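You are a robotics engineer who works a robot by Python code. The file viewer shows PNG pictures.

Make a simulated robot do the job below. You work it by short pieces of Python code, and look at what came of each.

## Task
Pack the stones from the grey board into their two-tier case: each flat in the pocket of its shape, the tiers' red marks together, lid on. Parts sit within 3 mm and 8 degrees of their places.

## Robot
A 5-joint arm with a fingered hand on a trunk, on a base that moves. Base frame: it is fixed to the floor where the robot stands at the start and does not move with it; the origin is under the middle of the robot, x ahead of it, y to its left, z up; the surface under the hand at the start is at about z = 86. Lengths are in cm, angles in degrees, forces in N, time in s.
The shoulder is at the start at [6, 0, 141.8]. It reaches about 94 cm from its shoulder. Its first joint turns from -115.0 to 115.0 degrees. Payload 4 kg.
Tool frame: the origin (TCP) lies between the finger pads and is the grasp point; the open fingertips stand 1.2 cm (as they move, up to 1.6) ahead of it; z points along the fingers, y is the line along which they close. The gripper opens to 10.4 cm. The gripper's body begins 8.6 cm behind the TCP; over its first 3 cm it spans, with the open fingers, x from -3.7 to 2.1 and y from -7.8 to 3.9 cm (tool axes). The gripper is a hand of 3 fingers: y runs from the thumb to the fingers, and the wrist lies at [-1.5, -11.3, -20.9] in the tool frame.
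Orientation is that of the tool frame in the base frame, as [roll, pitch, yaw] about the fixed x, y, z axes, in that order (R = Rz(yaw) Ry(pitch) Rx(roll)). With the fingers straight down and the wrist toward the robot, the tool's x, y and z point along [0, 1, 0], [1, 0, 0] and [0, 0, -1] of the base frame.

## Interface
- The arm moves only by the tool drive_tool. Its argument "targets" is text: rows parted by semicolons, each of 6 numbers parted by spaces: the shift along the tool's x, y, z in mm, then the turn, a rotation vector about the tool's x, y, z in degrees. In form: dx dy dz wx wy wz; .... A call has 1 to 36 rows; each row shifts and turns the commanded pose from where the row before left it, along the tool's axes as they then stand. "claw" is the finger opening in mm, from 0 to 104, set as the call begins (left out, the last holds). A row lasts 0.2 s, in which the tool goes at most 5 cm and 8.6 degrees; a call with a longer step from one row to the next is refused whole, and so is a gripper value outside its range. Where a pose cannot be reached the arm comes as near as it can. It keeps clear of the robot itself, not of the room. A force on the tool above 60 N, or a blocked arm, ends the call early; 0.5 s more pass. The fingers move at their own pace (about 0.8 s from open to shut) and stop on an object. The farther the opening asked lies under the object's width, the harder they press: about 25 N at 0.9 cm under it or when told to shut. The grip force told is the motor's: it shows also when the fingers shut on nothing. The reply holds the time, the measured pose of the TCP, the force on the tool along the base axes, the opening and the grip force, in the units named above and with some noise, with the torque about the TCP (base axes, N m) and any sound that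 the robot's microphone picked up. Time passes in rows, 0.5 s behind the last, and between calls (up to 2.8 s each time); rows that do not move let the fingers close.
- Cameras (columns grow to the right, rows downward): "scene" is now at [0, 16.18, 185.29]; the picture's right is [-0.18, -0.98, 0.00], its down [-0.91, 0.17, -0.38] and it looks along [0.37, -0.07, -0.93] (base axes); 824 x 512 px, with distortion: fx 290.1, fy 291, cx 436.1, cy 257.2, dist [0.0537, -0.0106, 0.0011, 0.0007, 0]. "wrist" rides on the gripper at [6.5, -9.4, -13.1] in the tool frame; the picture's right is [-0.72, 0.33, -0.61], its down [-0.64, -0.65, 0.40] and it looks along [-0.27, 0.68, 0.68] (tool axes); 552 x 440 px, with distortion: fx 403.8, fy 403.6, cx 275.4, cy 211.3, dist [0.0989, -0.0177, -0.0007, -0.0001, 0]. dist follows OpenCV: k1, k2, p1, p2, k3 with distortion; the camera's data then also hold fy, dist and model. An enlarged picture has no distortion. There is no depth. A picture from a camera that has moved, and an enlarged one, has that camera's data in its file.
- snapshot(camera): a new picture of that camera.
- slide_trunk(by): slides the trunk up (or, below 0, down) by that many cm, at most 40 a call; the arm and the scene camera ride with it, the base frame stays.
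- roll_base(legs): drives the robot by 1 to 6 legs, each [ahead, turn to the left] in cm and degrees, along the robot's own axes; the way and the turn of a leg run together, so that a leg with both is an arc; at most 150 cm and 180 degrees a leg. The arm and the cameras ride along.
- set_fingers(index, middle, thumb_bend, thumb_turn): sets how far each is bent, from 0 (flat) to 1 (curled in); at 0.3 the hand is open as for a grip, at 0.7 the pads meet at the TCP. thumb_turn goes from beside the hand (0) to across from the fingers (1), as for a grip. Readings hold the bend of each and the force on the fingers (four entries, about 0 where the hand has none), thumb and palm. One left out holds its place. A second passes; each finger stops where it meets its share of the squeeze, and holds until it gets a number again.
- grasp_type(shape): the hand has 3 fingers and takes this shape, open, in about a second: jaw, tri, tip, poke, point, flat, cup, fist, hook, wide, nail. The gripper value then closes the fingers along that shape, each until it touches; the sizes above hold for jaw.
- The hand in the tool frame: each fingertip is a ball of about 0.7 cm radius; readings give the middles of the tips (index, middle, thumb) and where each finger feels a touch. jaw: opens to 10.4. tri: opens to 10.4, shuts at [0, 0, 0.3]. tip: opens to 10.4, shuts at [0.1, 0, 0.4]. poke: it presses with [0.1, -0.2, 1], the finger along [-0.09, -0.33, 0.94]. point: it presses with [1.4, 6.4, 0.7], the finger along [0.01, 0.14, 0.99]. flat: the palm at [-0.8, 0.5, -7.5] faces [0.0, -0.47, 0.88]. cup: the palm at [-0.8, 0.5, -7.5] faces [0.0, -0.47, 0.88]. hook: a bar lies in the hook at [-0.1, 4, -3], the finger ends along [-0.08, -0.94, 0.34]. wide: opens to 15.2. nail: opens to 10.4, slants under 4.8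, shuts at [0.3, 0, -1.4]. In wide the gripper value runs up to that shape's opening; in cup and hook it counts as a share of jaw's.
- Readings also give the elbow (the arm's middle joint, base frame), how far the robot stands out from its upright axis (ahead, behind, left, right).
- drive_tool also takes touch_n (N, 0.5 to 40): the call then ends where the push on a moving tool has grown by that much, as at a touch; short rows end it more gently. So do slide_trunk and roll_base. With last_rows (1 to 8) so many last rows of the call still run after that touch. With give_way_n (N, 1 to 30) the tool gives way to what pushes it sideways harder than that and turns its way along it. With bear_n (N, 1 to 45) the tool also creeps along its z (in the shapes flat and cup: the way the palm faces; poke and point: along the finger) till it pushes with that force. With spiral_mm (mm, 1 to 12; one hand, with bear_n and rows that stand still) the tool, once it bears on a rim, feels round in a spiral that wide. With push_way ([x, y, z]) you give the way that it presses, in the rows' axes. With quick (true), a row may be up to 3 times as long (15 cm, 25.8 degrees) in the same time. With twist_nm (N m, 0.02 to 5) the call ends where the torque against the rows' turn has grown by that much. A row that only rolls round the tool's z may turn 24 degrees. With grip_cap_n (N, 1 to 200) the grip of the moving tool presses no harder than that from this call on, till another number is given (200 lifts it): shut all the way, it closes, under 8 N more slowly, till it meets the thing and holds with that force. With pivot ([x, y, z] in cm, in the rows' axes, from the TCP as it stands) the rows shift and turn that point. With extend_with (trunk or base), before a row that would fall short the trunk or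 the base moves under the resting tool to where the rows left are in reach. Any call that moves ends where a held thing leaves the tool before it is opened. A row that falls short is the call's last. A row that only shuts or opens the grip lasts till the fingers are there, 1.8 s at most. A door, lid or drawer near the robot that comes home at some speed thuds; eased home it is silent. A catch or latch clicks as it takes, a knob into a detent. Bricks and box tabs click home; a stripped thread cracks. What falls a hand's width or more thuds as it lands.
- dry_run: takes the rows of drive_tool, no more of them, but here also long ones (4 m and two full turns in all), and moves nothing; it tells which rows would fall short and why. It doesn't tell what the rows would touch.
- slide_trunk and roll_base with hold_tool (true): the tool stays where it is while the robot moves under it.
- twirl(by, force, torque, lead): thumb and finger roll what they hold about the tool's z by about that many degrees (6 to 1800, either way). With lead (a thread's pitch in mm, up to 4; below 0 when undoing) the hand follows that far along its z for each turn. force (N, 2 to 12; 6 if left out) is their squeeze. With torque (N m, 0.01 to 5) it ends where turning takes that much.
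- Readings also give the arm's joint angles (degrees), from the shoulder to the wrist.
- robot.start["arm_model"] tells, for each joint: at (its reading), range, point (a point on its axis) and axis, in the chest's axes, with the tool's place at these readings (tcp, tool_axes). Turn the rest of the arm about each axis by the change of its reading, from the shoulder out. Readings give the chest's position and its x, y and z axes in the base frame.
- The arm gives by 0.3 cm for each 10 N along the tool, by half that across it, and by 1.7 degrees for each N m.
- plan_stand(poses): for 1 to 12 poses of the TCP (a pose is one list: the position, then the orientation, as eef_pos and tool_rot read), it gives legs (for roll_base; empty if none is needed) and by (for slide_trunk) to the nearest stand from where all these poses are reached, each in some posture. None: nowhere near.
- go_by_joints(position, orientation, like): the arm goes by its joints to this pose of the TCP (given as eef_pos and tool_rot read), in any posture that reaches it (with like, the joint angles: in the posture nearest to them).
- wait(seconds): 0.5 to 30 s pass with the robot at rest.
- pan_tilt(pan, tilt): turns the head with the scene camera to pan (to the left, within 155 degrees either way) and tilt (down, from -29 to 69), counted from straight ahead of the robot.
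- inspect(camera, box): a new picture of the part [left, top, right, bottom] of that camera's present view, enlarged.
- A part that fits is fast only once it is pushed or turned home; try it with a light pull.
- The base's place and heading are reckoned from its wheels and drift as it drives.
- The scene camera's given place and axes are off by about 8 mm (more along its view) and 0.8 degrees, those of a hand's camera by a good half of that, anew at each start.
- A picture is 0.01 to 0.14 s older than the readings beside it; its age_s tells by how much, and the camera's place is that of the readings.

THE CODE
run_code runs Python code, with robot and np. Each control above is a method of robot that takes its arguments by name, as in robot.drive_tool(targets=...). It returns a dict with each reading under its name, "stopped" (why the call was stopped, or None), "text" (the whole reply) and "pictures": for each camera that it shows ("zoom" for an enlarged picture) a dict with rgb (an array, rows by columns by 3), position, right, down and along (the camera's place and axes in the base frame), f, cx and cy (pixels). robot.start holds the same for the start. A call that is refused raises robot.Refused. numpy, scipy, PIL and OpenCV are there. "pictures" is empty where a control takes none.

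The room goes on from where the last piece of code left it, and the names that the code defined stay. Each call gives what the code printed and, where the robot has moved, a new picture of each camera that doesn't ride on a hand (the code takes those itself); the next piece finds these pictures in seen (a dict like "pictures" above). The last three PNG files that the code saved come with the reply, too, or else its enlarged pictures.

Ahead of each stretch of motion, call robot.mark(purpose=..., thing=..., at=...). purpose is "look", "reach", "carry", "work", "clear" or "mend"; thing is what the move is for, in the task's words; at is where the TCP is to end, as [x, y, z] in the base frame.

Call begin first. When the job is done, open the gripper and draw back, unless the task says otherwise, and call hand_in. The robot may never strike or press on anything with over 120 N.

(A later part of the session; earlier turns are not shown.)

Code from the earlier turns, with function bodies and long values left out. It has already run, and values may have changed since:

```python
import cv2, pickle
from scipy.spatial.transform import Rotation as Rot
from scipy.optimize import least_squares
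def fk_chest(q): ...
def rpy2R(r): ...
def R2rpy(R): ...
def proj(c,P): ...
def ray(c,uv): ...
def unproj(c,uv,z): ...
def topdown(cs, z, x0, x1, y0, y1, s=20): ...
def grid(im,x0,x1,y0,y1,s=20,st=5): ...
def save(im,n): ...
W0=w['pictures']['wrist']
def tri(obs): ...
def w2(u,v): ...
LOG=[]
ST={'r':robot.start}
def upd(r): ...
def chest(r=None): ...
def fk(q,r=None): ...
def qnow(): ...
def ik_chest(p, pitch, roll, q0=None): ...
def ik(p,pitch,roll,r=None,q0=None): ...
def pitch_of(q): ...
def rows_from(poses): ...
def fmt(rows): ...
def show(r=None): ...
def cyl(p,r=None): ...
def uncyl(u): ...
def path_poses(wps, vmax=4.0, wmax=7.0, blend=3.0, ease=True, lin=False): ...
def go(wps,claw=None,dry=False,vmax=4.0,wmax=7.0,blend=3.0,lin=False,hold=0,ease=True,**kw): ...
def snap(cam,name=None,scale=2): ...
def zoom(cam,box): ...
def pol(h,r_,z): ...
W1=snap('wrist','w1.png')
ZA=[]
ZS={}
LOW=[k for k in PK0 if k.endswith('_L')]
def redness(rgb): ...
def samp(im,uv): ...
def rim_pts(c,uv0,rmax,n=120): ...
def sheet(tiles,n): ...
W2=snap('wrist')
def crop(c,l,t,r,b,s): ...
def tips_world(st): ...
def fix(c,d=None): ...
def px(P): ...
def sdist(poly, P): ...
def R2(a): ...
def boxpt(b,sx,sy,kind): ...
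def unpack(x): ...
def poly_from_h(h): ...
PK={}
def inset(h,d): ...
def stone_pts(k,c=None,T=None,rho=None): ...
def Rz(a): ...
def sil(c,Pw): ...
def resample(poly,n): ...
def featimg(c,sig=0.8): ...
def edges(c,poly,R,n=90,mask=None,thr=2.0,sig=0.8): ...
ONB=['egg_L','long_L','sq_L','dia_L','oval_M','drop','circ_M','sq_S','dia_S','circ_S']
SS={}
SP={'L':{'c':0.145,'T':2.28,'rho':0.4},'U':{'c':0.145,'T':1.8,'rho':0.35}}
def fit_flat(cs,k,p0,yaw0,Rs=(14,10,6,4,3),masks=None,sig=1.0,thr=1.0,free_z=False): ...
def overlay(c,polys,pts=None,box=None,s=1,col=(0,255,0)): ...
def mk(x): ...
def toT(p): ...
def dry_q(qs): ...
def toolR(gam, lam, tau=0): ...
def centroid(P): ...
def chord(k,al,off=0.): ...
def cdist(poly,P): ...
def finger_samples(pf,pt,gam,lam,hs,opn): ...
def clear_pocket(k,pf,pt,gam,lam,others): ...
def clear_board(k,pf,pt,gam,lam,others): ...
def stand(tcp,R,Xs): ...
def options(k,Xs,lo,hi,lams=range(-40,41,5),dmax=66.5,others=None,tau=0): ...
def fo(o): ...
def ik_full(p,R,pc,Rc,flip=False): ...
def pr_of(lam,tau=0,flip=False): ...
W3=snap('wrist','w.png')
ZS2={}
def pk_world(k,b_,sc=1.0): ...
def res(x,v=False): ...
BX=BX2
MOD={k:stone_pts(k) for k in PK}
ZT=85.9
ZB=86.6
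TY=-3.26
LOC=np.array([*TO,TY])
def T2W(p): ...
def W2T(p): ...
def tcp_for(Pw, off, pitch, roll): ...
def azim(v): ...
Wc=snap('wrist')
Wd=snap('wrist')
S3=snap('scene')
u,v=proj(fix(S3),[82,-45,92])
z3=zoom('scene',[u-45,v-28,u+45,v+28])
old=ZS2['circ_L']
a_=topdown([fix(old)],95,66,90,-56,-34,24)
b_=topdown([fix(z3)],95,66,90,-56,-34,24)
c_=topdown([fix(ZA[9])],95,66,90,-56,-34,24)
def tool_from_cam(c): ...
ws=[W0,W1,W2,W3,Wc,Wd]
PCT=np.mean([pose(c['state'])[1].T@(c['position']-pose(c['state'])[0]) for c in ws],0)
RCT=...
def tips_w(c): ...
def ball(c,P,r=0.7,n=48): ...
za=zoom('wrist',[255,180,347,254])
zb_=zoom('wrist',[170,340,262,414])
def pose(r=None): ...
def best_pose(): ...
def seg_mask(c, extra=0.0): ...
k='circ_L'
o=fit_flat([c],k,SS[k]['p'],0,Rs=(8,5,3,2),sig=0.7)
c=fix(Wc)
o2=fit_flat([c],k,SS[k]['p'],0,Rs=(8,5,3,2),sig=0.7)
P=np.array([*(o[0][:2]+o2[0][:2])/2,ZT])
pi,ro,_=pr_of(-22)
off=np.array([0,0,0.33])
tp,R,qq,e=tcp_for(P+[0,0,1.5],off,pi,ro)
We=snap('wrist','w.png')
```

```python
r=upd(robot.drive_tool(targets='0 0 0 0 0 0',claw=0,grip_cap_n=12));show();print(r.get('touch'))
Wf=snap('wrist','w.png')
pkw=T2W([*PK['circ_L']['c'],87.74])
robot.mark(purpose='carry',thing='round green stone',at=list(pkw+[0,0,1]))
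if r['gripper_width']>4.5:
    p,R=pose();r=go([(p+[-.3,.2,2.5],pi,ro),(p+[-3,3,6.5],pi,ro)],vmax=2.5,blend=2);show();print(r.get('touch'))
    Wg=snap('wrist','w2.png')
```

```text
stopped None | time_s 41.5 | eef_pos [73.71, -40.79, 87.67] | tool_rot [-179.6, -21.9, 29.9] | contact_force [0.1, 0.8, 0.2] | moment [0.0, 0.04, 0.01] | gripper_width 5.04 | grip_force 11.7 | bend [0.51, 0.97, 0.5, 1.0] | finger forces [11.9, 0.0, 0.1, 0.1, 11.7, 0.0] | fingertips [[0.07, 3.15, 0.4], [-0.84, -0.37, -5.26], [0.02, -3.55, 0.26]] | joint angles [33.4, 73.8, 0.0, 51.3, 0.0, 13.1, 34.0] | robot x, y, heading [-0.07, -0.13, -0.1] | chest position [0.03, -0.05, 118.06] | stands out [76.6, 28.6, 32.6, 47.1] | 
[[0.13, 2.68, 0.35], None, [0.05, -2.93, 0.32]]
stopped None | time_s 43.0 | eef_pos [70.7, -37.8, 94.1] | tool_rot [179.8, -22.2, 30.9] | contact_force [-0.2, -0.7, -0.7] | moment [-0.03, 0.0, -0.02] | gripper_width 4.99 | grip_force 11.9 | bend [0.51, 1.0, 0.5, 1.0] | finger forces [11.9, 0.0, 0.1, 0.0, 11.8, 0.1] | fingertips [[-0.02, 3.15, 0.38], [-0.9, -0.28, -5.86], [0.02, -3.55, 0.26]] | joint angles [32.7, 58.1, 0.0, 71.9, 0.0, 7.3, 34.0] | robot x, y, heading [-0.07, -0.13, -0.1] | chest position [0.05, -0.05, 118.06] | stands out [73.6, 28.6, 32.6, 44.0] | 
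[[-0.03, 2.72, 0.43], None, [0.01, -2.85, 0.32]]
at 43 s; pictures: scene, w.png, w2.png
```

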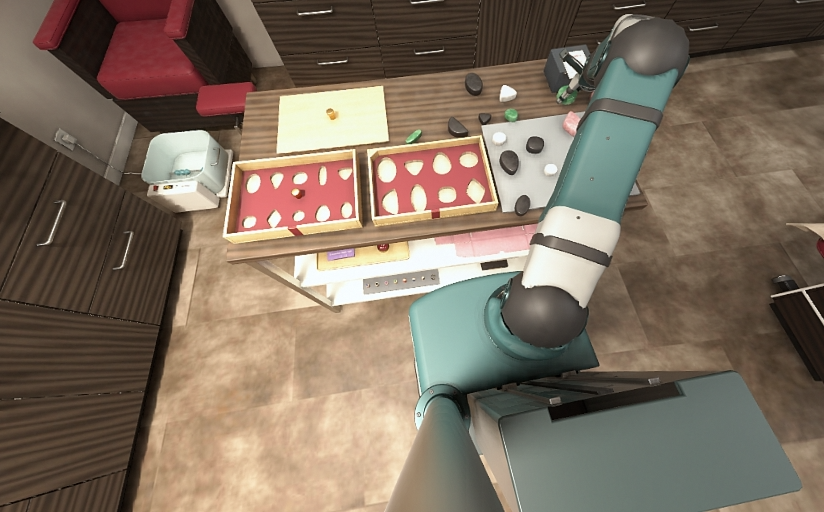

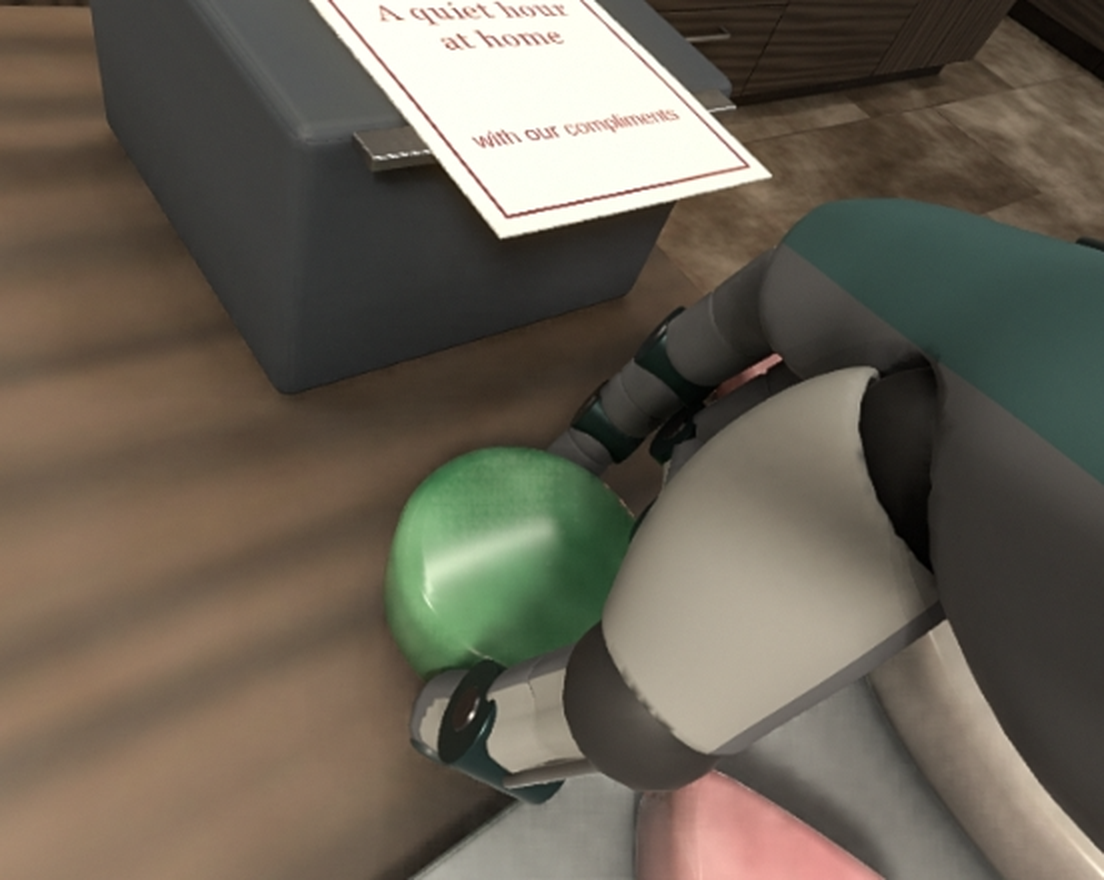

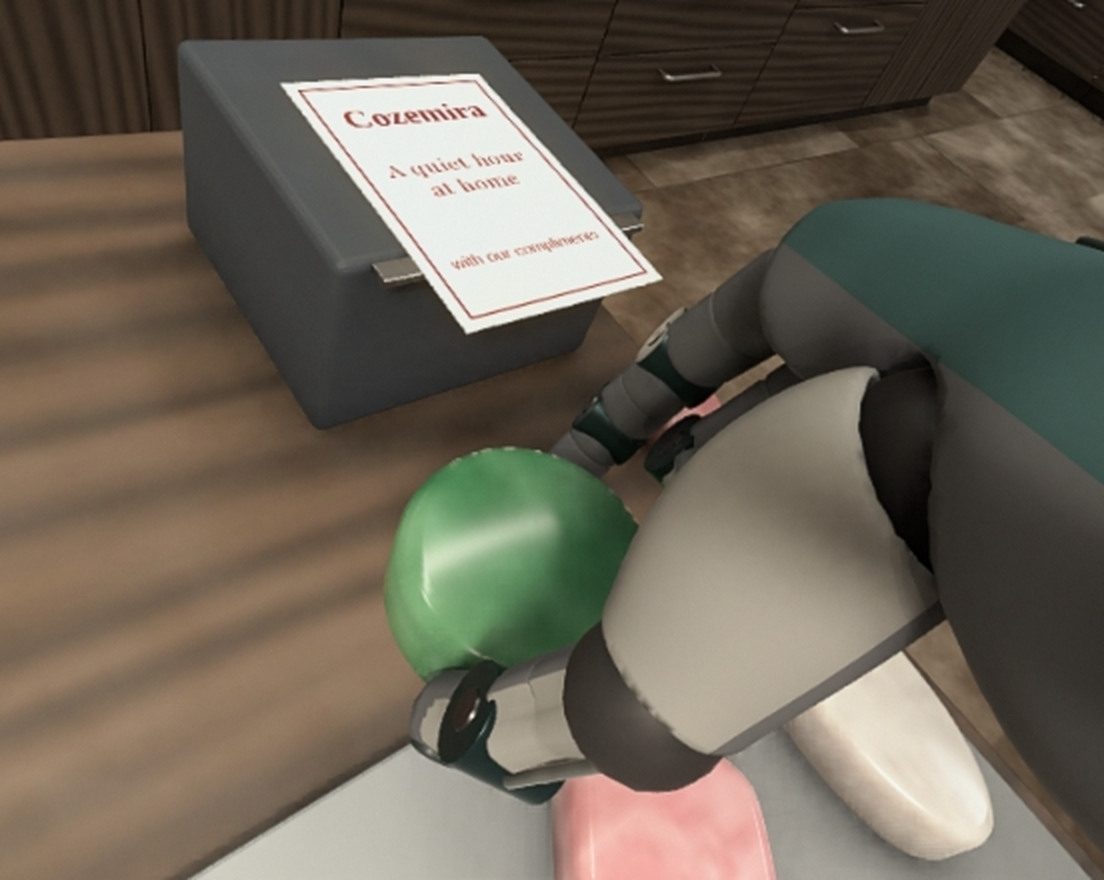

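```python
def hand_mask(c0):
    c=fix(c0);p,R=tool_from_cam(c0);T=np.array(c0['state']['fingertips']);m=np.zeros((440,552),np.uint8)
    P=np.array([(1104,235),(900,190),(815,195),(770,245),(750,300),(770,360),(720,385),(645,430),(640,490),(612,530),(598,590),(592,628),(556,665),(552,740),(600,800),(680,818),(740,780),(950,615),(1040,850),(1104,880)])/2
    cv2.fillPoly(m,[np.round(P).astype(np.int32)],1)
    tb=ball(c,p+R@(T[2]+[0.05,-.05,0]),0.98);jt=np.array([(600,630),(560,660),(560,740),(610,790)])/2
    kn=ball(c,p+R@(T[2]+[0.1,-.3,-1.3]),1.15)
    cv2.fillConvexPoly(m,np.round(cv2.convexHull(np.vstack([tb,jt,kn]).astype(np.float32))[:,0]).astype(np.int32),1)
    return m
def finger_mask(c0):
    c=fix(c0);p,R=tool_from_cam(c0);T=np.array(c0['state']['fingertips']);m=np.zeros((440,552),np.uint8)
    P=np.vstack([ball(c,p+R@T[0],0.85),np.array([(670,290),(770,235),(790,370),(680,450)])/2])
    cv2.fillConvexPoly(m,np.round(cv2.convexHull(P.astype(np.float32))[:,0]).astype(np.int32),1);return m
def rotv(v): return Rot.from_rotvec(np.radians(v)).as_matrix()
def fit_inhand(c0,k,ph,Rh,Rs=(10,6,4,2.5,2),sig_t=(.4,.4,.1),sig_r=(1.5,5,10)):
    # ph,Rh: stone pose in the tool frame; corrections about the pinch point, axes: across, along the pinch, stone's normal
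    c=fix(c0);p,R=tool_from_cam(c0);m=hand_mask(c0);n=Rh[:,2];yv=np.array([0,1,0.])-n*n[1];yv/=np.linalg.norm(yv);A=np.stack([np.cross(yv,n),yv,n],1)
    T=np.array(c0['state']['fingertips']);pv=(T[0]+T[2])/2
    def ps(x): Q=rotv(A@x[3:]);return pv+Q@(ph-pv)+A@x[:3],Q@Rh
    def mk(x): a_,b_=ps(x);return sil(c,(MOD[k]@b_.T+a_)@R.T+p)
    tc=c0['state'].get('touch');tc=[np.array(t) for t in (tc[0],tc[2]) if t is not None] if tc else []
    def tres(x):
        if len(tc)<2: return np.zeros(0)
        a_,b_=ps(x);d=sdist(PK[k]['out'],((np.array(tc)-a_)@b_)[:,:2]);return np.array([(d[0]-d[1])/0.3])
    x=np.zeros(6);sg=np.r_[sig_t,sig_r]
    for Rr in Rs:
        e=edges(c,mk(x),Rr,n=140,mask=m,thr=1.5,sig=0.7)
        x=least_squares(lambda x:np.r_[rob(sdist(mk(x),e),Rr/4)/1.5,x/sg,tres(x)],x,x_scale=[1,1,1,20,20,20]).x
    d=sdist(mk(x),e);return ps(x),x,mk(x),e,(int((np.abs(d)<1).sum()),len(d))
def rob(d,s_): return np.sign(d)*s_*np.sqrt(np.log1p((d/s_)**2))
TIER={'L':dict(c=np.zeros(2),yaw=0.,zf=87.74,zt=89.98,depth=1.14),'U':dict(c=toT(BX['U'][:2]),yaw=0.,zf=87.56,zt=90.66,depth=0.88)}
def pocket_T(k,P=None):
    t=TIER[PK[k]['tier']];P=PK[k]['poly'] if P is None else P
    return np.c_[(P+PK[k]['c'])@R2(t['yaw']).T+t['c'],np.full(len(P),t['zf'])]
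def rim_edges(c,poly,Rr,n=50,mask=None):
    p,nr=resample(poly,n);ts=np.arange(-Rr-3,Rr+3.01,0.5)
    if '_b' not in c: c['_b']=cv2.GaussianBlur(c['rgb'].astype(np.float32),(0,0),0.7)
    pr=samp(c['_b'],p[:,None]+ts[None,:,None]*nr[:,None]);rd=(pr[...,0]-pr[...,1])/(pr[...,0]+pr[...,1]+1);yl=(pr[...,1]-pr[...,2])/(pr[...,1]+pr[...,2]+1);out=[];h,w_=c['rgb'].shape[:2]
    for i in range(n):
        js=[j for j in range(5,len(ts)-5) if rd[i,j-1]<0.22<=rd[i,j] and rd[i,j+4]>0.25 and rd[i,j-5]<0.15 and yl[i,j-5]>0.04]
        if not js: continue
        j=min(js,key=lambda j:abs(ts[j]));ch=pr[i,j-5:j+5,0]-1.12*pr[i,j-5:j+5,1];t=(ch-ch[0])/(ch[-1]-ch[0]+1e-6)
        m_=np.argmax(t>0.5)
        if m_==0: continue
        e=p[i]+(ts[j-5]+0.5*(m_-1+(0.5-t[m_-1])/(t[m_]-t[m_-1])))*nr[i]
        if 3<e[0]<w_-4 and 3<e[1]<h-4 and (mask is None or not mask[int(e[1]),int(e[0])]): out.append(e)
    return np.array(out).reshape(-1,2)
DONE=set()
def locate(cs,keys,masks=None,Rs=(14,8,4,2.5),full=True,loc0=None):
    # pose of the table frame from pocket rims: x,y,yaw (+ z and tilts with tight priors)
    loc0=LOC.copy() if loc0 is None else loc0;x=np.zeros(6);sg=np.array([3,3,3,.15,.2,.2]) if full else np.array([3,3,3,.002,.002,.002])
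    PT_={k:pocket_T(k)[::2] for k in keys};pv=np.r_[loc0[:2],88]
    def tw(P,x): Q=np.c_[P[:,:2]@R2(loc0[2]).T+loc0[:2],P[:,2]];return (Q-pv)@rotv([x[4],x[5],x[2]]).T+pv+[x[0],x[1],x[3]]
    for Rr in Rs:
        ob=[]
        for i,c in enumerate(cs):
            for k in keys:
                Pw=tw(PT_[k],x)
                if ((Pw-c['position'])@c['along']).min()<4: continue
                d_=Pw-c['position']
                if np.abs(d_@c['right']/(d_@c['along'])).max()>1.6 or np.abs(d_@c['down']/(d_@c['along'])).max()>1.6: continue
                e=rim_edges(c,proj(c,Pw),Rr,mask=None if masks is None else masks[i])
                if len(e)>4: ob.append((c,k,e))
        if not ob: return None
        f=lambda x:np.concatenate([sdist(proj(c,tw(PT_[k],x)),e)-0.1 for c,k,e in ob])
        x=least_squares(lambda x:np.r_[rob(f(x),Rr/4)/1.5,x/sg],x,x_scale=[1,1,3,1,3,3]).x
    d=f(x)
    return dict(x=x,tw=lambda P:tw(np.atleast_2d(P),x),loc=loc0+x[:3],n=(int((np.abs(d)<1).sum()),len(d)),ob=ob,rms=np.median(np.abs(d)))
k='circ_L'
p,R=tool_from_cam(Wf);HOLD=dict(k=k,p=R.T@(P-p),R=R.T@np.eye(3))
(ph,Rh),x,poly,e,n=fit_inhand(Wg,k,HOLD['p'],HOLD['R']);print(x,n,ph);HOLD.update(p=ph,R=Rh)
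tp,R,qq,e_=tcp_for(pkw+[0,0,1.3],ph,pi,ro);print(tp,qq)
r=go([(tp+[1,-4,4.2],pi,ro),(tp+[0,0,2.5],pi,ro),(tp,pi,ro)],blend=2,vmax=3.5);show()
Wh=snap('wrist')
(ph,Rh),x,poly,e,n=fit_inhand(Wh,k,HOLD['p'],HOLD['R']);print(x,n,ph)
m=hand_mask(Wh)|finger_mask(Wh);cv2.fillConvexPoly(m,poly.astype(np.int32),1);c=fix(Wh)
L=locate([c],LOW,[m]);print(L['x'],L['n'],L['rms'])
im=overlay(c,[poly]+[proj(c,L['tw'](pocket_T(j))) for _,j,_ in L['ob']]+[q_[:,0].astype(float) for q_ in cv2.findContours(hand_mask(Wh),0,1)[0]],np.vstack([e]+[o[2] for o in L['ob']]),s=2);save(im,'w.png')
```

```text
[ 0.06 -0.   -0.03 -0.26 -0.13  0.58] (73, 74) [-0.48 -0.01  1.7 ]
[58.62 -4.5  90.8 ] [  8.33  38.51   0.   123.82   0.   -24.56  33.88]
stopped None | time_s 45.9 | eef_pos [58.34, -4.62, 90.78] | tool_rot [180.0, -21.6, 55.6] | contact_force [0.5, 0.0, -1.4] | moment [0.01, -0.04, -0.01] | gripper_width 4.93 | grip_force 12.1 | bend [0.51, 1.0, 0.5, 1.0] | finger forces [11.8, 0.1, 0.0, 0.1, 11.7, 0.1] | fingertips [[-0.02, 3.15, 0.38], [-0.9, -0.28, -5.86], [-0.12, -3.49, 0.27]] | joint angles [8.5, 38.3, 0.0, 124.0, 0.0, -24.4, 33.3] | robot x, y, heading [-0.07, -0.13, -0.1] | chest position [0.02, -0.02, 118.06] | stands out [62.7, 28.6, 32.6, 32.6] | 
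[ 0.04 -0.01 -0.02 -0.26 -0.73  0.3 ] (74, 74) [-0.53 -0.02  1.7 ]
[-0.23  0.05  0.09 -0.04  0.    0.01] (38, 38) 0.13694319333434823
at 46 s; pictures: scene, w.png
```

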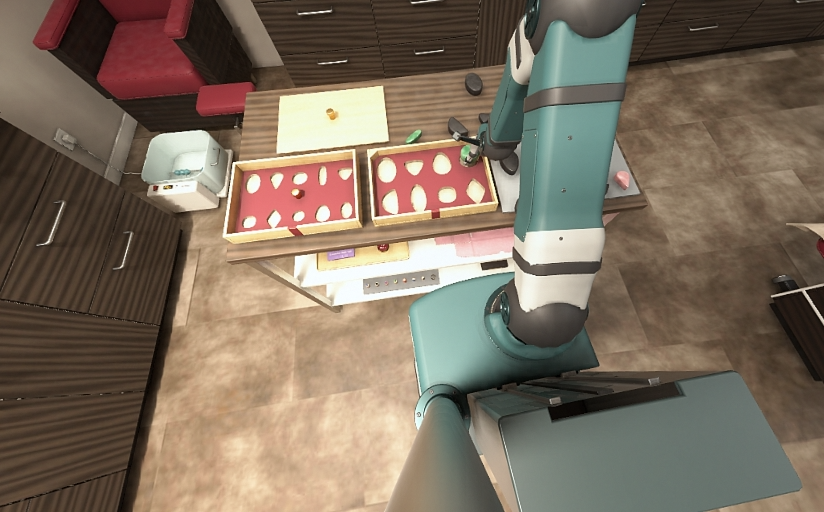

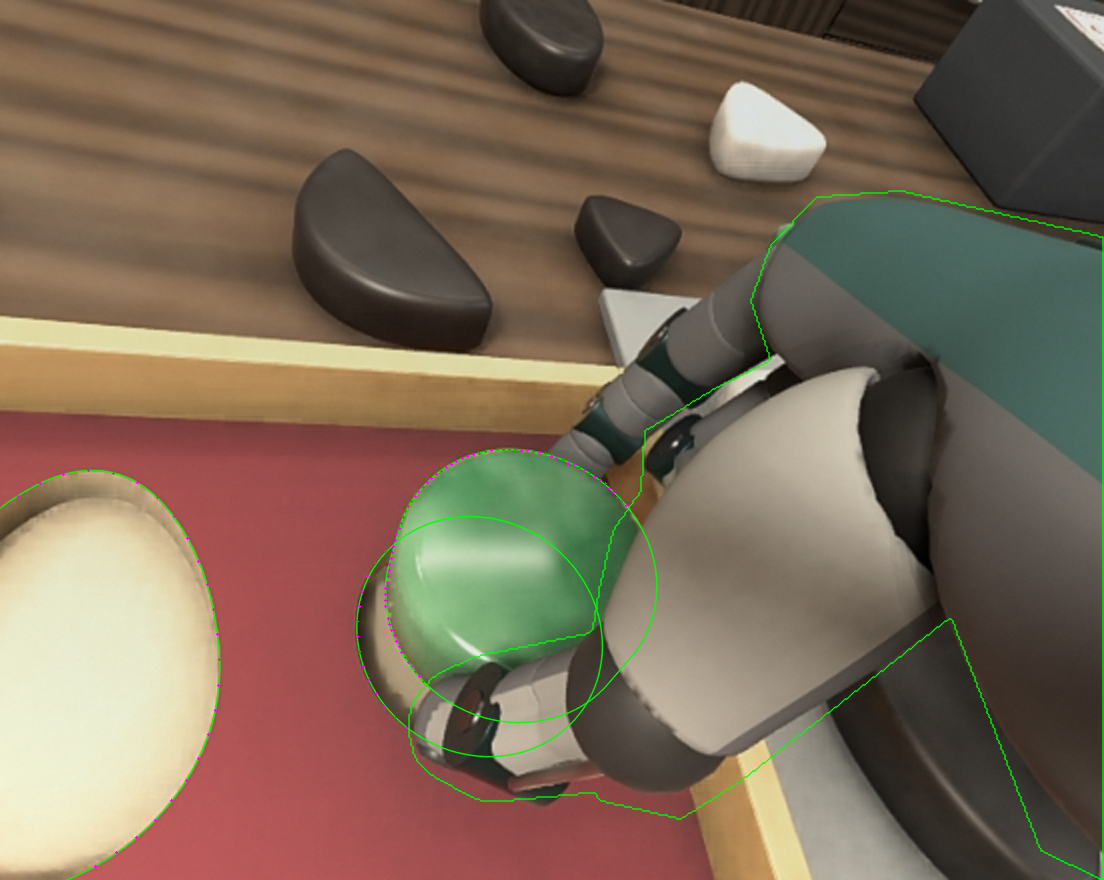

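```python
def rel(dps,dpi=0,dro=0,**kw):
    p,R=pose();q=qnow();return go([(p+np.array(d),pitch_of(q)+dpi,q[6]+dro) for d in dps],lin=True,**kw)
p,R=tool_from_cam(Wh);sw=p+R@ph;tgt=L['tw'](pocket_T(k,np.zeros((1,2))))[0];print(sw,tgt,(R@Rh)[:,2])
tips=tips_w(Wh);dz=tgt[2]+0.97-min(tips[0,2],tips[2,2]);d=np.r_[(tgt-sw)[:2],dz];print(d,'depth in pocket',tgt[2]-(sw[2]+dz))
r=rel([[d[0],d[1],-0.6],d],vmax=0.6,blend=0.5,touch_n=4);show()
Wi=snap('wrist');(ph,Rh),x,poly,e,n=fit_inhand(Wi,k,ph,Rh);print(x,n)
m=hand_mask(Wi)|finger_mask(Wi);cv2.fillConvexPoly(m,poly.astype(np.int32),1);c=fix(Wi);L=locate([c],LOW,[m]);print(L['x'],L['n'])
p,R=tool_from_cam(Wi);print(p+R@ph-L['tw'](pocket_T(k,np.zeros((1,2))))[0])
save(overlay(c,[poly]+[proj(c,L['tw'](pocket_T(k)))],s=2),'w.png')
```

```text
[58.49 -4.52 88.91] [58.51 -4.28 87.69] [0.01 0.01 1.  ]
[ 0.02  0.25 -1.66] depth in pocket 0.44262540901883085
stopped None | time_s 47.2 | eef_pos [58.63, -4.35, 89.06] | tool_rot [-179.9, -21.6, 55.6] | contact_force [-0.8, -0.4, 0.3] | moment [0.05, 0.03, 0.0] | gripper_width 4.92 | grip_force 11.4 | bend [0.51, 1.0, 0.5, 1.0] | finger forces [11.5, 0.0, 0.1, 0.0, 12.5, 0.1] | fingertips [[-0.02, 3.15, 0.38], [-0.9, -0.28, -5.86], [0.06, -3.5, 0.35]] | joint angles [8.2, 41.1, 0.0, 123.0, 0.0, -26.1, 33.6] | robot x, y, heading [-0.07, -0.13, -0.1] | chest position [0.02, -0.04, 118.06] | stands out [62.9, 28.6, 32.6, 32.6] | 
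[-0.04 -0.02  0.01  0.06  0.26  0.65] (73, 73)
[-0.18 -0.    0.09 -0.    0.    0.  ] (27, 27)
[ 0.07  0.16 -0.38]
at 47 s; pictures: scene, w.png
```

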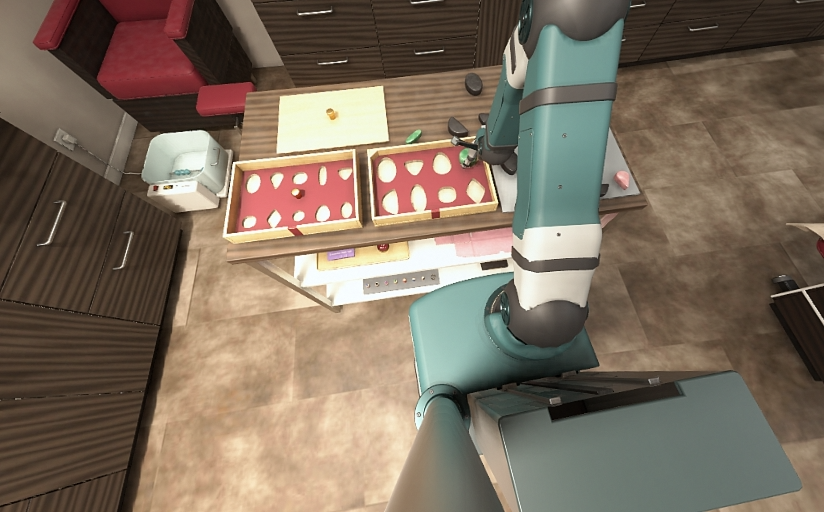

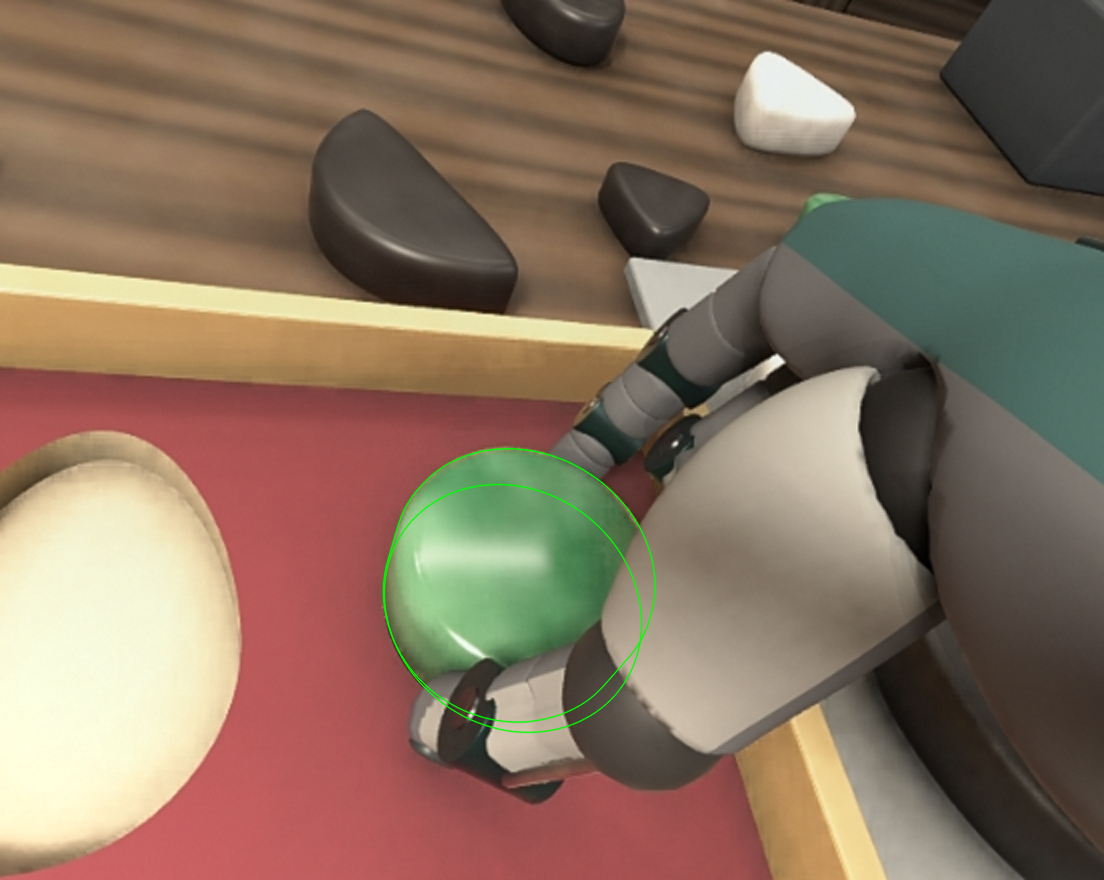

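```python
p,R=pose()
robot.mark(purpose='clear',thing='round green stone',at=list(p+[0,0,5]))
r=upd(robot.drive_tool(targets='0 0 0 0 0 0',claw=64));show()
Wj=snap('wrist')
r=rel([[0,0,5]],vmax=2.5);show()
Wk=snap('wrist')
def check_seated(c0,k,name=None,extra=None):
    c=fix(c0);t=TIER[PK[k]['tier']];keys=[j for j in PK if PK[j]['tier']==PK[k]['tier']]
    m=(hand_mask(c0)|finger_mask(c0)) if c0['cam']=='wrist' else np.zeros(c['rgb'].shape[:2],np.uint8)
    L=locate([c],keys,[m]);ctr=pocket_T(k,np.zeros((1,2)))[0]
    def P_(x): return L['tw'](MOD[k]@(Rz(t['yaw']+x[3])@rotv([x[4],x[5],0])).T+ctr+[x[0],x[1],x[2]-t['depth']])
    x=np.zeros(6)
    for Rr in (10,6,4,2.5,2):
        e=edges(c,sil(c,P_(x)),Rr,n=140,mask=m,thr=1.5,sig=0.7)
        # keep only the part of the outline that is the stone's upper half
        top=sil(c,P_(x)[MOD[k][:,2]>SP[PK[k]['tier']]['T']/2]);e=e[sdist(top,e)<Rr+1]
        x=least_squares(lambda x:np.r_[rob(sdist(sil(c,P_(x)),e),Rr/4)/1.5,x/[.2,.2,.5,4,5,5]],x,x_scale=[1,1,1,20,20,20]).x
    d=sdist(sil(c,P_(x)),e);print('seat',k,'dxyz',x[:3],'yaw,tilt',x[3:],(int((np.abs(d)<1).sum()),len(d)),'loc',L['x'][:4],L['n'])
    if name:
        u,v=sil(c,P_(x)).mean(0);save(overlay(c,[sil(c,P_(np.zeros(6))[MOD[k][:,2]>1.2])],e,s=2,box=(u-140,v-110,u+140,v+110)),name)
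    return x,L
x,L=check_seated(Wk,k,'w.png');DONE.add(k)
```

```text
stopped None | time_s 48.5 | eef_pos [58.41, -4.25, 89.17] | tool_rot [-179.8, -21.6, 55.5] | contact_force [0.1, 0.5, 1.7] | moment [0.05, 0.06, 0.0] | gripper_width 6.48 | grip_force 11.7 | bend [0.46, 0.93, 0.43, 1.0] | finger forces [0.3, 0.0, 0.1, 0.1, 1.5, 0.1] | fingertips [[0.04, 3.7, 0.44], [-0.91, -0.35, -4.75], [0.11, -4.08, 0.27]] | joint angles [8.1, 41.1, 0.0, 123.0, 0.0, -26.0, 33.6] | robot x, y, heading [-0.07, -0.13, -0.1] | chest position [0.02, -0.03, 118.06] | stands out [63.1, 28.6, 32.6, 32.6] | 
STOPPED stopped in row 2: the held thing left the tool; the commanded pose is now the measured one
stopped stopped in row 2: the held thing left the tool; the commanded pose is now the measured one | time_s 49.2 | eef_pos [58.45, -4.24, 89.19] | tool_rot [-179.7, -21.8, 55.5] | contact_force [0.4, -0.4, -0.1] | moment [-0.01, 0.02, -0.02] | gripper_width 6.76 | grip_force 0.1 | bend [0.44, 0.93, 0.43, 1.0] | finger forces [0.0, 0.0, 0.0, 0.1, 0.1, 0.0] | fingertips [[-0.01, 3.95, 0.36], [-0.85, -0.35, -4.67], [0.01, -4.15, 0.41]] | joint angles [8.1, 41.0, 0.0, 123.0, 0.0, -25.9, 33.7] | robot x, y, heading [-0.07, -0.13, -0.1] | chest position [0.03, 0.04, 117.91] | stands out [63.3, 28.6, 32.6, 32.6] | 
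seat circ_L dxyz [0.18 0.12 0.31] yaw,tilt [-0.04  5.11 -1.88] (38, 38) loc [-0.08  0.07  0.17 -0.06] (39, 41)
at 49 s; pictures: scene, w.png
```

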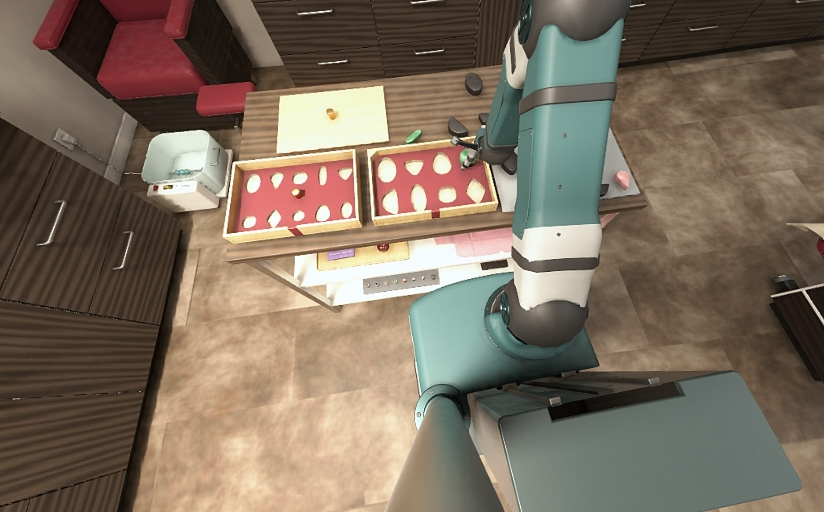

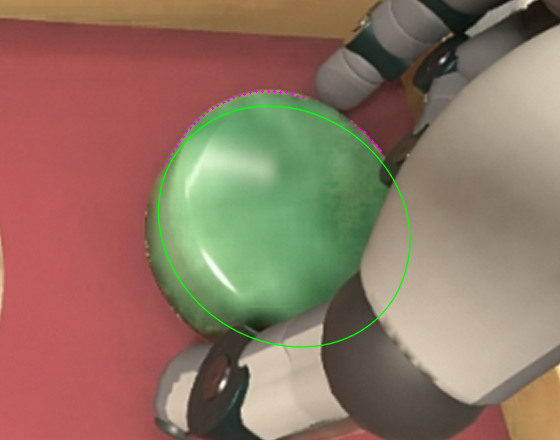

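```python
print(LOG[-2]['text'][-900:])
Wk=snap('wrist');x,L=check_seated(Wk,k)
z_=zoom('wrist',[170,205,350,370]);S3=snap('scene');u,v=proj(fix(S3),T2W([*PK[k]['c'],88]));z3=zoom('scene',[u-30,v-20,u+30,v+20])
save(sheet([z_['rgb'],z3['rgb'][:,130:700]],2),'w.png')
```

```text
time_s: 48.5
eef_pos: [58.41, -4.25, 89.17]
tool_rot: [-179.8, -21.6, 55.5]
contact_force: [0.1, 0.5, 1.7]
mean force: [0.02, -0.6, 1.79]
moment: [0.05, 0.06, 0.0]
gripper_width: 6.48
grip_force: 11.7
shape: tip
bend: [0.46, 0.93, 0.43, 1.0]
finger forces: [0.3, 0.0, 0.1, 0.1, 1.5, 0.1]
fingertips: [[0.04, 3.7, 0.44], [-0.91, -0.35, -4.75], [0.11, -4.08, 0.27]]
touch: [-, -, [-0.48, -4.38, 1.05]]
joint angles: [8.1, 41.1, 0.0, 123.0, 0.0, -26.0, 33.6]
elbow: [30.76, -3.38, 140.97]
joints allow a turn about the tool's z of: [0.0, 0.0]
trunk travel left (down, up): [-69.1, 29.9]
robot x, y, heading: [-0.07, -0.13, -0.1]
stands out: [63.1, 28.6, 32.6, 32.6]
chest position: [0.02, -0.03, 118.06]
chest axes: [[1.0, 0.0001, 0.0001], [-0.0001, 1.0, -0.0001], [-0.0001, 0.0001, 1.0]]
head pan, tilt: [-10.6, 67.8]
seat circ_L dxyz [0.18 0.12 0.31] yaw,tilt [-0.02  5.23 -1.8 ] (38, 38) loc [-0.08  0.07  0.16 -0.06] (39, 41)
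at 49 s; pictures: w.png
```

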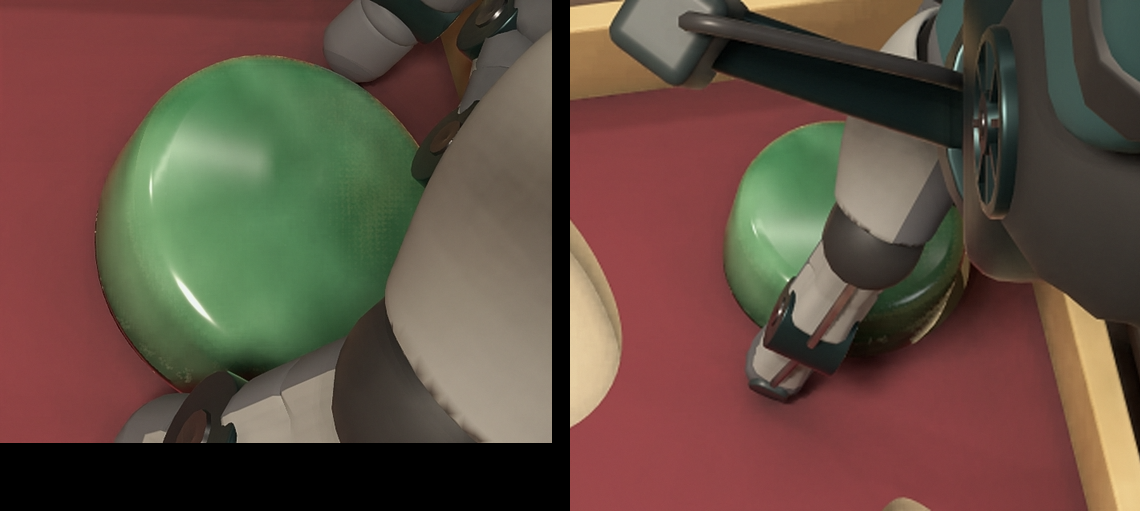

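```python
def fit_seat(c0s,k,x0=None,name=None,tw=None,Rs=(10,6,4,2.5,2),verbose=True):
    t=TIER[PK[k]['tier']];keys=[j for j in PK if PK[j]['tier']==PK[k]['tier']];ctr=pocket_T(k,np.zeros((1,2)))[0];V=[]
    for c0 in c0s:
        c=fix(c0);isw=c0['cam']=='wrist' and 'dist' in c0
        m=(hand_mask(c0)|finger_mask(c0)) if isw else np.zeros(c['rgb'].shape[:2],np.uint8)
        L=locate([c],keys,[m]) if tw is None else dict(tw=tw,x=np.zeros(6),n=0)
        V.append((c,m,L))
    def loc_(x): return MOD[k]@(Rz(t['yaw']+x[3])@rotv([x[4],x[5],0])).T+ctr+[x[0],x[1],x[2]-t['depth']]
    def clip(x):
        P=loc_(x);Tt=SP[PK[k]['tier']]['T'];up=P[MOD[k][:,2]>Tt/2];O=np.c_[PK[k]['out'],np.full(len(PK[k]['out']),Tt/2)]
        Rm=Rz(t['yaw']+x[3])@rotv([x[4],x[5],0]);O=O@Rm.T+ctr+[x[0],x[1],x[2]-t['depth']];O=O+Rm[:,2]*((t['zf']-O[:,2:3])/Rm[2,2]);return up,O
    def S_(v,x): up,O=clip(x);return sil(v[0],v[2]['tw'](np.vstack([up,O])))
    x=np.zeros(6) if x0 is None else np.array(x0,float)
    for Rr in Rs:
        es=[]
        for v in V:
            e=edges(v[0],S_(v,x),Rr,n=140,mask=v[1],thr=1.5,sig=0.7)
            up,O=clip(x);so=sil(v[0],v[2]['tw'](O));su=sil(v[0],v[2]['tw'](up))
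            # drop the stretch where the stone meets the rim
            e=e[~((np.abs(sdist(so,e))<Rr+3)&(sdist(su,e)>Rr*0.5+1))];es.append(e)
        f=lambda x:np.concatenate([sdist(S_(v,x),e) for v,e in zip(V,es)])
        x=least_squares(lambda x:np.r_[rob(f(x),Rr/4)/1.5,x/[.2,.2,.5,4,5,5]],x,x_scale=[1,1,1,20,20,20]).x
    d=f(x)
    if verbose: print('seat',k,'dxyz',x[:3],'yaw,tilt',x[3:],(int((np.abs(d)<1).sum()),len(d)),[(v[2]['x'][:4],v[2]['n']) for v in V])
    if name:
        tl=[]
        for v,e in zip(V,es):
            s_=S_(v,x);u_,v_=s_.mean(0);w_=np.ptp(s_,axis=0).max()*0.8;tl.append(overlay(v[0],[S_(v,np.zeros(6))],e,s=220/w_,box=(u_-w_,v_-w_,u_+w_,v_+w_)))
        save(sheet(tl,len(tl)),name)
    return x,V
u,v=proj(fix(S3),T2W([*PK[k]['c'],88]));z4=zoom('scene',[u-75,v-30,u+25,v+40])
x,V=fit_seat([Wk,z4],k,x0=[.15,.15,.3,0,5,-2],name='w.png')
```

```text
seat circ_L dxyz [0.04 0.08 0.6 ] yaw,tilt [ 0.31  0.1  -4.1 ] (82, 111) [(array([-0.08,  0.07,  0.16, -0.06]), (39, 41)), (array([0.  , 0.02, 0.01, 0.03]), (245, 249))]
at 49 s; pictures: w.png
```

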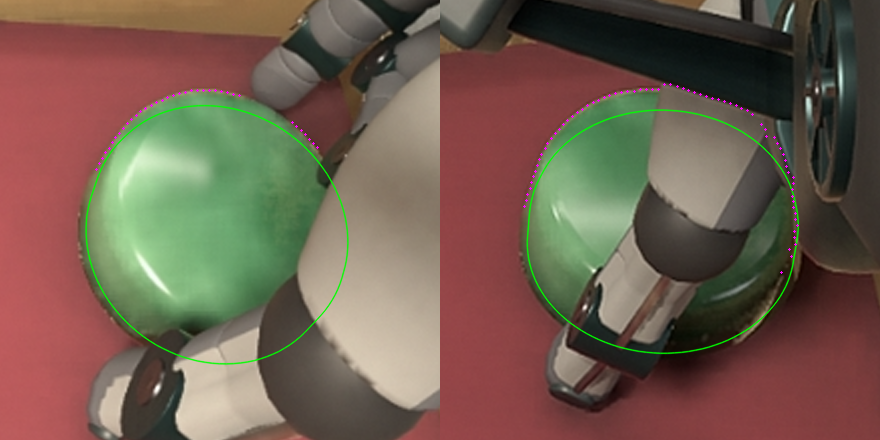

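```python
p,R=pose()
robot.mark(purpose='mend',thing='round green stone',at=list(p+[-.11,-.18,0.1]))
r=upd(robot.drive_tool(targets=fmt([np.r_[R.T@[0,0,1.2],0,0,0]]+[np.zeros(6)]*3),claw=0,grip_cap_n=6));show();print(r.get('touch'))
r=rel([[-.11,-.18,0]],hold=1);show()
Wl=snap('wrist');x,V=fit_seat([Wl],k,x0=[0,0,.5,0,2,-2],name='w.png')
```

```text
stopped None | time_s 50.5 | eef_pos [58.52, -4.23, 89.25] | tool_rot [-179.8, -21.8, 55.5] | contact_force [1.1, 0.2, -0.8] | moment [-0.01, -0.02, -0.04] | gripper_width 5.12 | grip_force 6.2 | bend [0.5, 0.95, 0.5, 1.0] | finger forces [6.1, 0.0, 0.0, 0.0, 5.2, 0.0] | fingertips [[-0.07, 3.18, 0.39], [-0.89, -0.4, -5.09], [0.0, -3.49, 0.27]] | joint angles [8.1, 40.8, 0.0, 123.0, 0.0, -25.8, 33.7] | robot x, y, heading [-0.07, -0.13, -0.1] | chest position [-0.01, 0.05, 117.91] | stands out [62.9, 28.6, 32.6, 32.6] | 
[[0.06, 2.78, 0.35], None, [-0.04, -2.91, 0.26]]
stopped None | time_s 51.2 | eef_pos [58.38, -4.42, 89.2] | tool_rot [-179.8, -21.6, 55.4] | contact_force [-0.1, 0.1, -0.5] | moment [0.01, -0.03, 0.03] | gripper_width 5.11 | grip_force 6.0 | bend [0.51, 0.99, 0.5, 1.0] | finger forces [5.4, 0.1, 0.0, 0.0, 5.2, 0.0] | fingertips [[-0.07, 3.18, 0.39], [-0.79, -0.34, -5.75], [0.0, -3.49, 0.27]] | joint angles [8.3, 40.9, 0.0, 123.2, 0.0, -26.0, 33.5] | robot x, y, heading [-0.07, -0.13, -0.1] | chest position [-0.01, 0.06, 117.91] | stands out [62.8, 28.6, 32.6, 32.6] | 
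seat circ_L dxyz [ 0.08 -0.05  0.21] yaw,tilt [-0.34  4.53 -1.46] (35, 35) [(array([-0.14,  0.08,  0.11,  0.04]), (39, 39))]
at 51 s; pictures: scene, w.png
```

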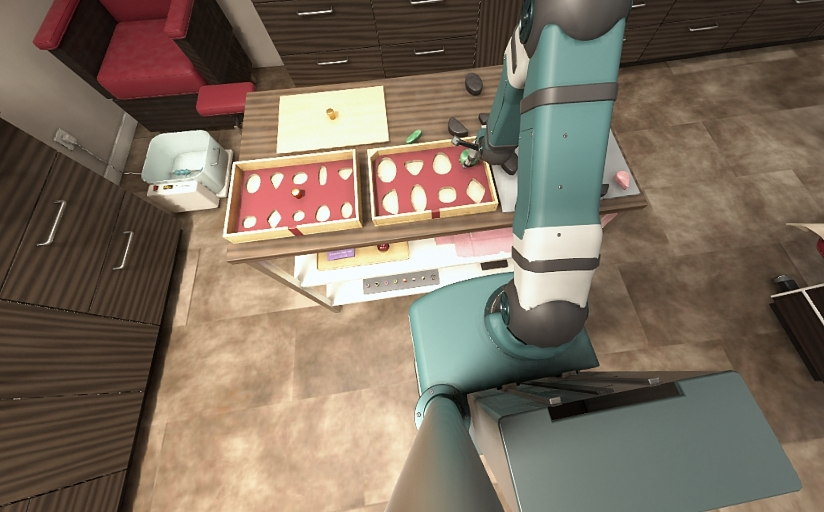

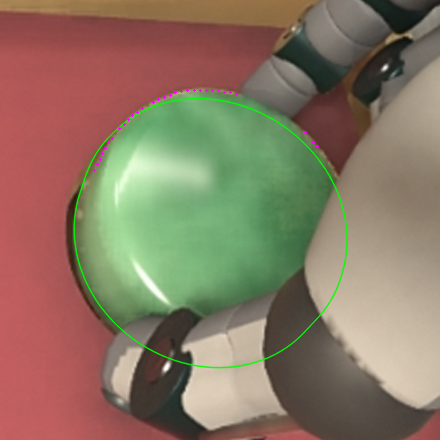

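```python
def release(claw,up=(0,0,5),wait=3,vmax=2.2):
    p,R=pose();q=qnow();ps,qs,e=path_poses([(p+np.array(up),pitch_of(q),q[6])],vmax,7,0,True,True)
    r=upd(robot.drive_tool(targets=fmt([np.zeros(6)]*wait+rows_from(ps)),claw=claw))
    if r['stopped']: print('STOPPED',r['stopped'])
    return r
robot.mark(purpose='clear',thing='round green stone',at=list(pose()[0]+[0,0,5]))
r=release(70);show()
Wm=snap('wrist');x,V=fit_seat([Wm],k,name='w.png')
```

```text
stopped None | time_s 53.7 | eef_pos [58.44, -4.37, 94.32] | tool_rot [-179.8, -21.6, 55.4] | contact_force [-0.5, 0.3, 0.0] | moment [0.01, 0.0, -0.01] | gripper_width 7.19 | grip_force 0.1 | bend [0.43, 0.93, 0.42, 1.0] | finger forces [0.1, 0.0, 0.0, 0.1, 0.1, 0.0] | fingertips [[0.07, 4.23, 0.42], [-0.87, -0.46, -4.81], [0.03, -4.26, 0.3]] | joint angles [8.3, 32.5, 0.0, 125.0, 0.0, -19.4, 33.5] | robot x, y, heading [-0.07, -0.13, -0.1] | chest position [0.06, 0.07, 118.0] | stands out [63.3, 28.6, 32.6, 32.6] | 
seat circ_L dxyz [-0.09  0.02  0.05] yaw,tilt [-0.16 -1.18 -1.16] (61, 61) [(array([-0.15,  0.04,  0.26,  0.04]), (36, 42))]
at 54 s; pictures: scene, w.png
```

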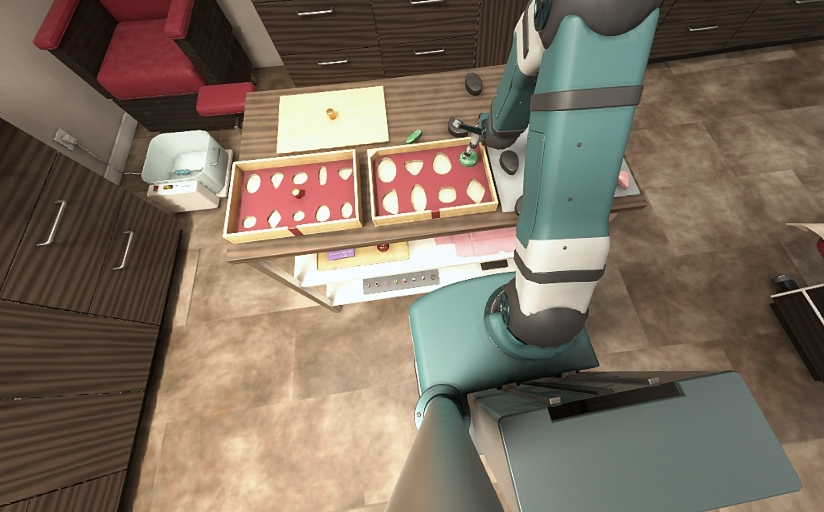

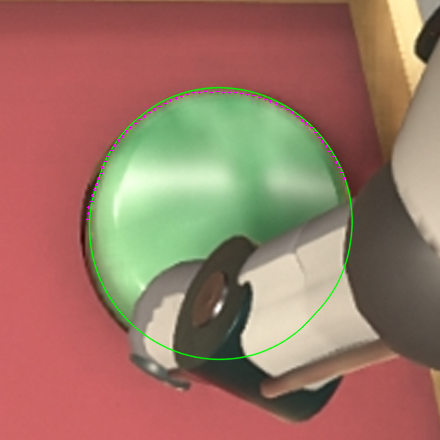

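```python
# middle finger's knuckles, seen in the wrist picture (hub faces at tool x of about -0.1)
c=fix(Wg);p,R=tool_from_cam(Wg);o=R.T@(c['position']-p)
for uv in (w2(672,445),):
    d=R.T@ray(c,np.array(uv));print('PIP',o+d*(-0.15-o[0])/d[0])
c=fix(We);p,R=tool_from_cam(We)
for uv in (w2(677,425),w2(640,520)):
    d=R.T@ray(c,np.array(uv));print('open',o+d*(-0.15-o[0])/d[0])
o=fit_flat([fix(ZS['half_L'])],'half_L',np.array([72.1,-3.3,ZT]),27.8,Rs=(10,6,4,3));SS['half_L']={'p':np.array([*o[0][:2],ZT]),'yaw':o[0][2]};print(o[:2])
for k in SS: SS[k]['p'][2]=ZB if k in ONB else ZT
ST_T={k:(toT(SS[k]['p']),SS[k]['yaw']-TY) for k in SS}
OUTT={k:PK[k]['out']@R2(ST_T[k][1]).T+ST_T[k][0][:2] for k in PK}
def wrap(a,m=360): return (a+m/2)%m-m/2
def grasp_at(k,Pw,yaw,lam,off=0,tau=0,flip=False,gh=None,r=None,dzp=0):
    # grasp of stone k (world place Pw, yaw) from the present stand
    pi,ro,_=pr_of(lam,tau,flip);gh=(1.62 if k in LOW else 1.22) if gh is None else gh;mid=PK[k]['com'].copy()
    for _ in range(3):
        Pm=np.r_[Pw[:2]+R2(yaw)@mid,Pw[2]+gh+dzp];p=Pm.copy()
        for _ in range(3):
            qq,e=ik(p,pi,ro,r);R=fk(qq,r)[1];p=Pm-R@[0,-0.08,0.33]
        al=wrap(azim(R[:,1])-yaw);(pf,df),(pt,dt)=chord(k,al,off);mid=(pf+pt)/2
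    return dict(k=k,tp=p,R=R,q=qq,e=e,al=al,pf=pf,pt=pt,dev=(round(df),round(dt)),wd=np.linalg.norm(pf-pt)-1.4,pi=pi,ro=ro,lam=lam,off=off,tau=tau,flip=flip,gam=azim(R[:,1]))
def fake(center,head,z=None):
    # readings of a stand given in the table frame
    h=head+LOC[2];return {'chest position':[*T2W([*center,0])[:2],ST['r']['chest position'][2] if z is None else z],'chest axes':Rz(h).T.tolist()}
def robotT():
    pc,Rc=chest();return np.r_[W2T(pc)[:2],wrap(azim(Rc[:,0])-LOC[2])]
print(robotT())
k='oval_L'
for fw,lam in ((0,-40),(3,-35),(6,-35),(6,-30),(6,-25)):
    rt=robotT();g=grasp_at(k,T2W(ST_T[k][0]),ST_T[k][1]+LOC[2],lam,r=fake(rt[:2]+fw*R2(rt[2])[:,0],rt[2]))
    print(fw,lam,g['q'],round(g['e'],2),round(g['al']),g['dev'],round(g['wd'],1),np.round(clear_pocket(k,PK[k]['c']+g['pf'],PK[k]['c']+g['pt'],g['al'],lam,list(PK)),1),np.round(stand([*PK[k]['c'],88.5],toolR(g['al'],lam),-50.5)))
```

```text
PIP [-0.15  2.09 -3.2 ]
open [-0.15  2.75 -3.13]
open [-0.15  0.12 -3.  ]
(array([72.08, -3.28, 27.81, -0.  ]), np.int64(90))
[-53.1  -11.7    3.26]
0 -40 [11.92 85.42  0.   34.    0.    8.3  54.35] 0.0 -56 (-17, -17) 6.3 [0.1 1.7] [-16.  39.  25.  38.]
3 -35 [12.28 77.64  0.   47.88  0.    5.34 49.32] 0.0 -53 (-18, -18) 6.4 [0.2 1.8] [-16.  40.  25.  41.]
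6 -35 [12.74 71.43  0.   61.08  0.   -1.66 49.32] 0.0 -54 (-18, -18) 6.4 [0.2 1.8] [-17.  41.  26.  41.]
6 -30 [12.64 72.07  0.   57.54  0.    4.15 43.81] 0.0 -50 (-19, -19) 6.6 [0.3 2. ] [-17.  42.  26.  44.]
6 -25 [12.49 73.1   0.   53.53  0.    9.74 37.77] 0.0 -46 (-20, -20) 6.8 [0.4 2.3] [-16.  43.  26.  46.]
at 54 s; pictures: none, as the robot has not moved
```

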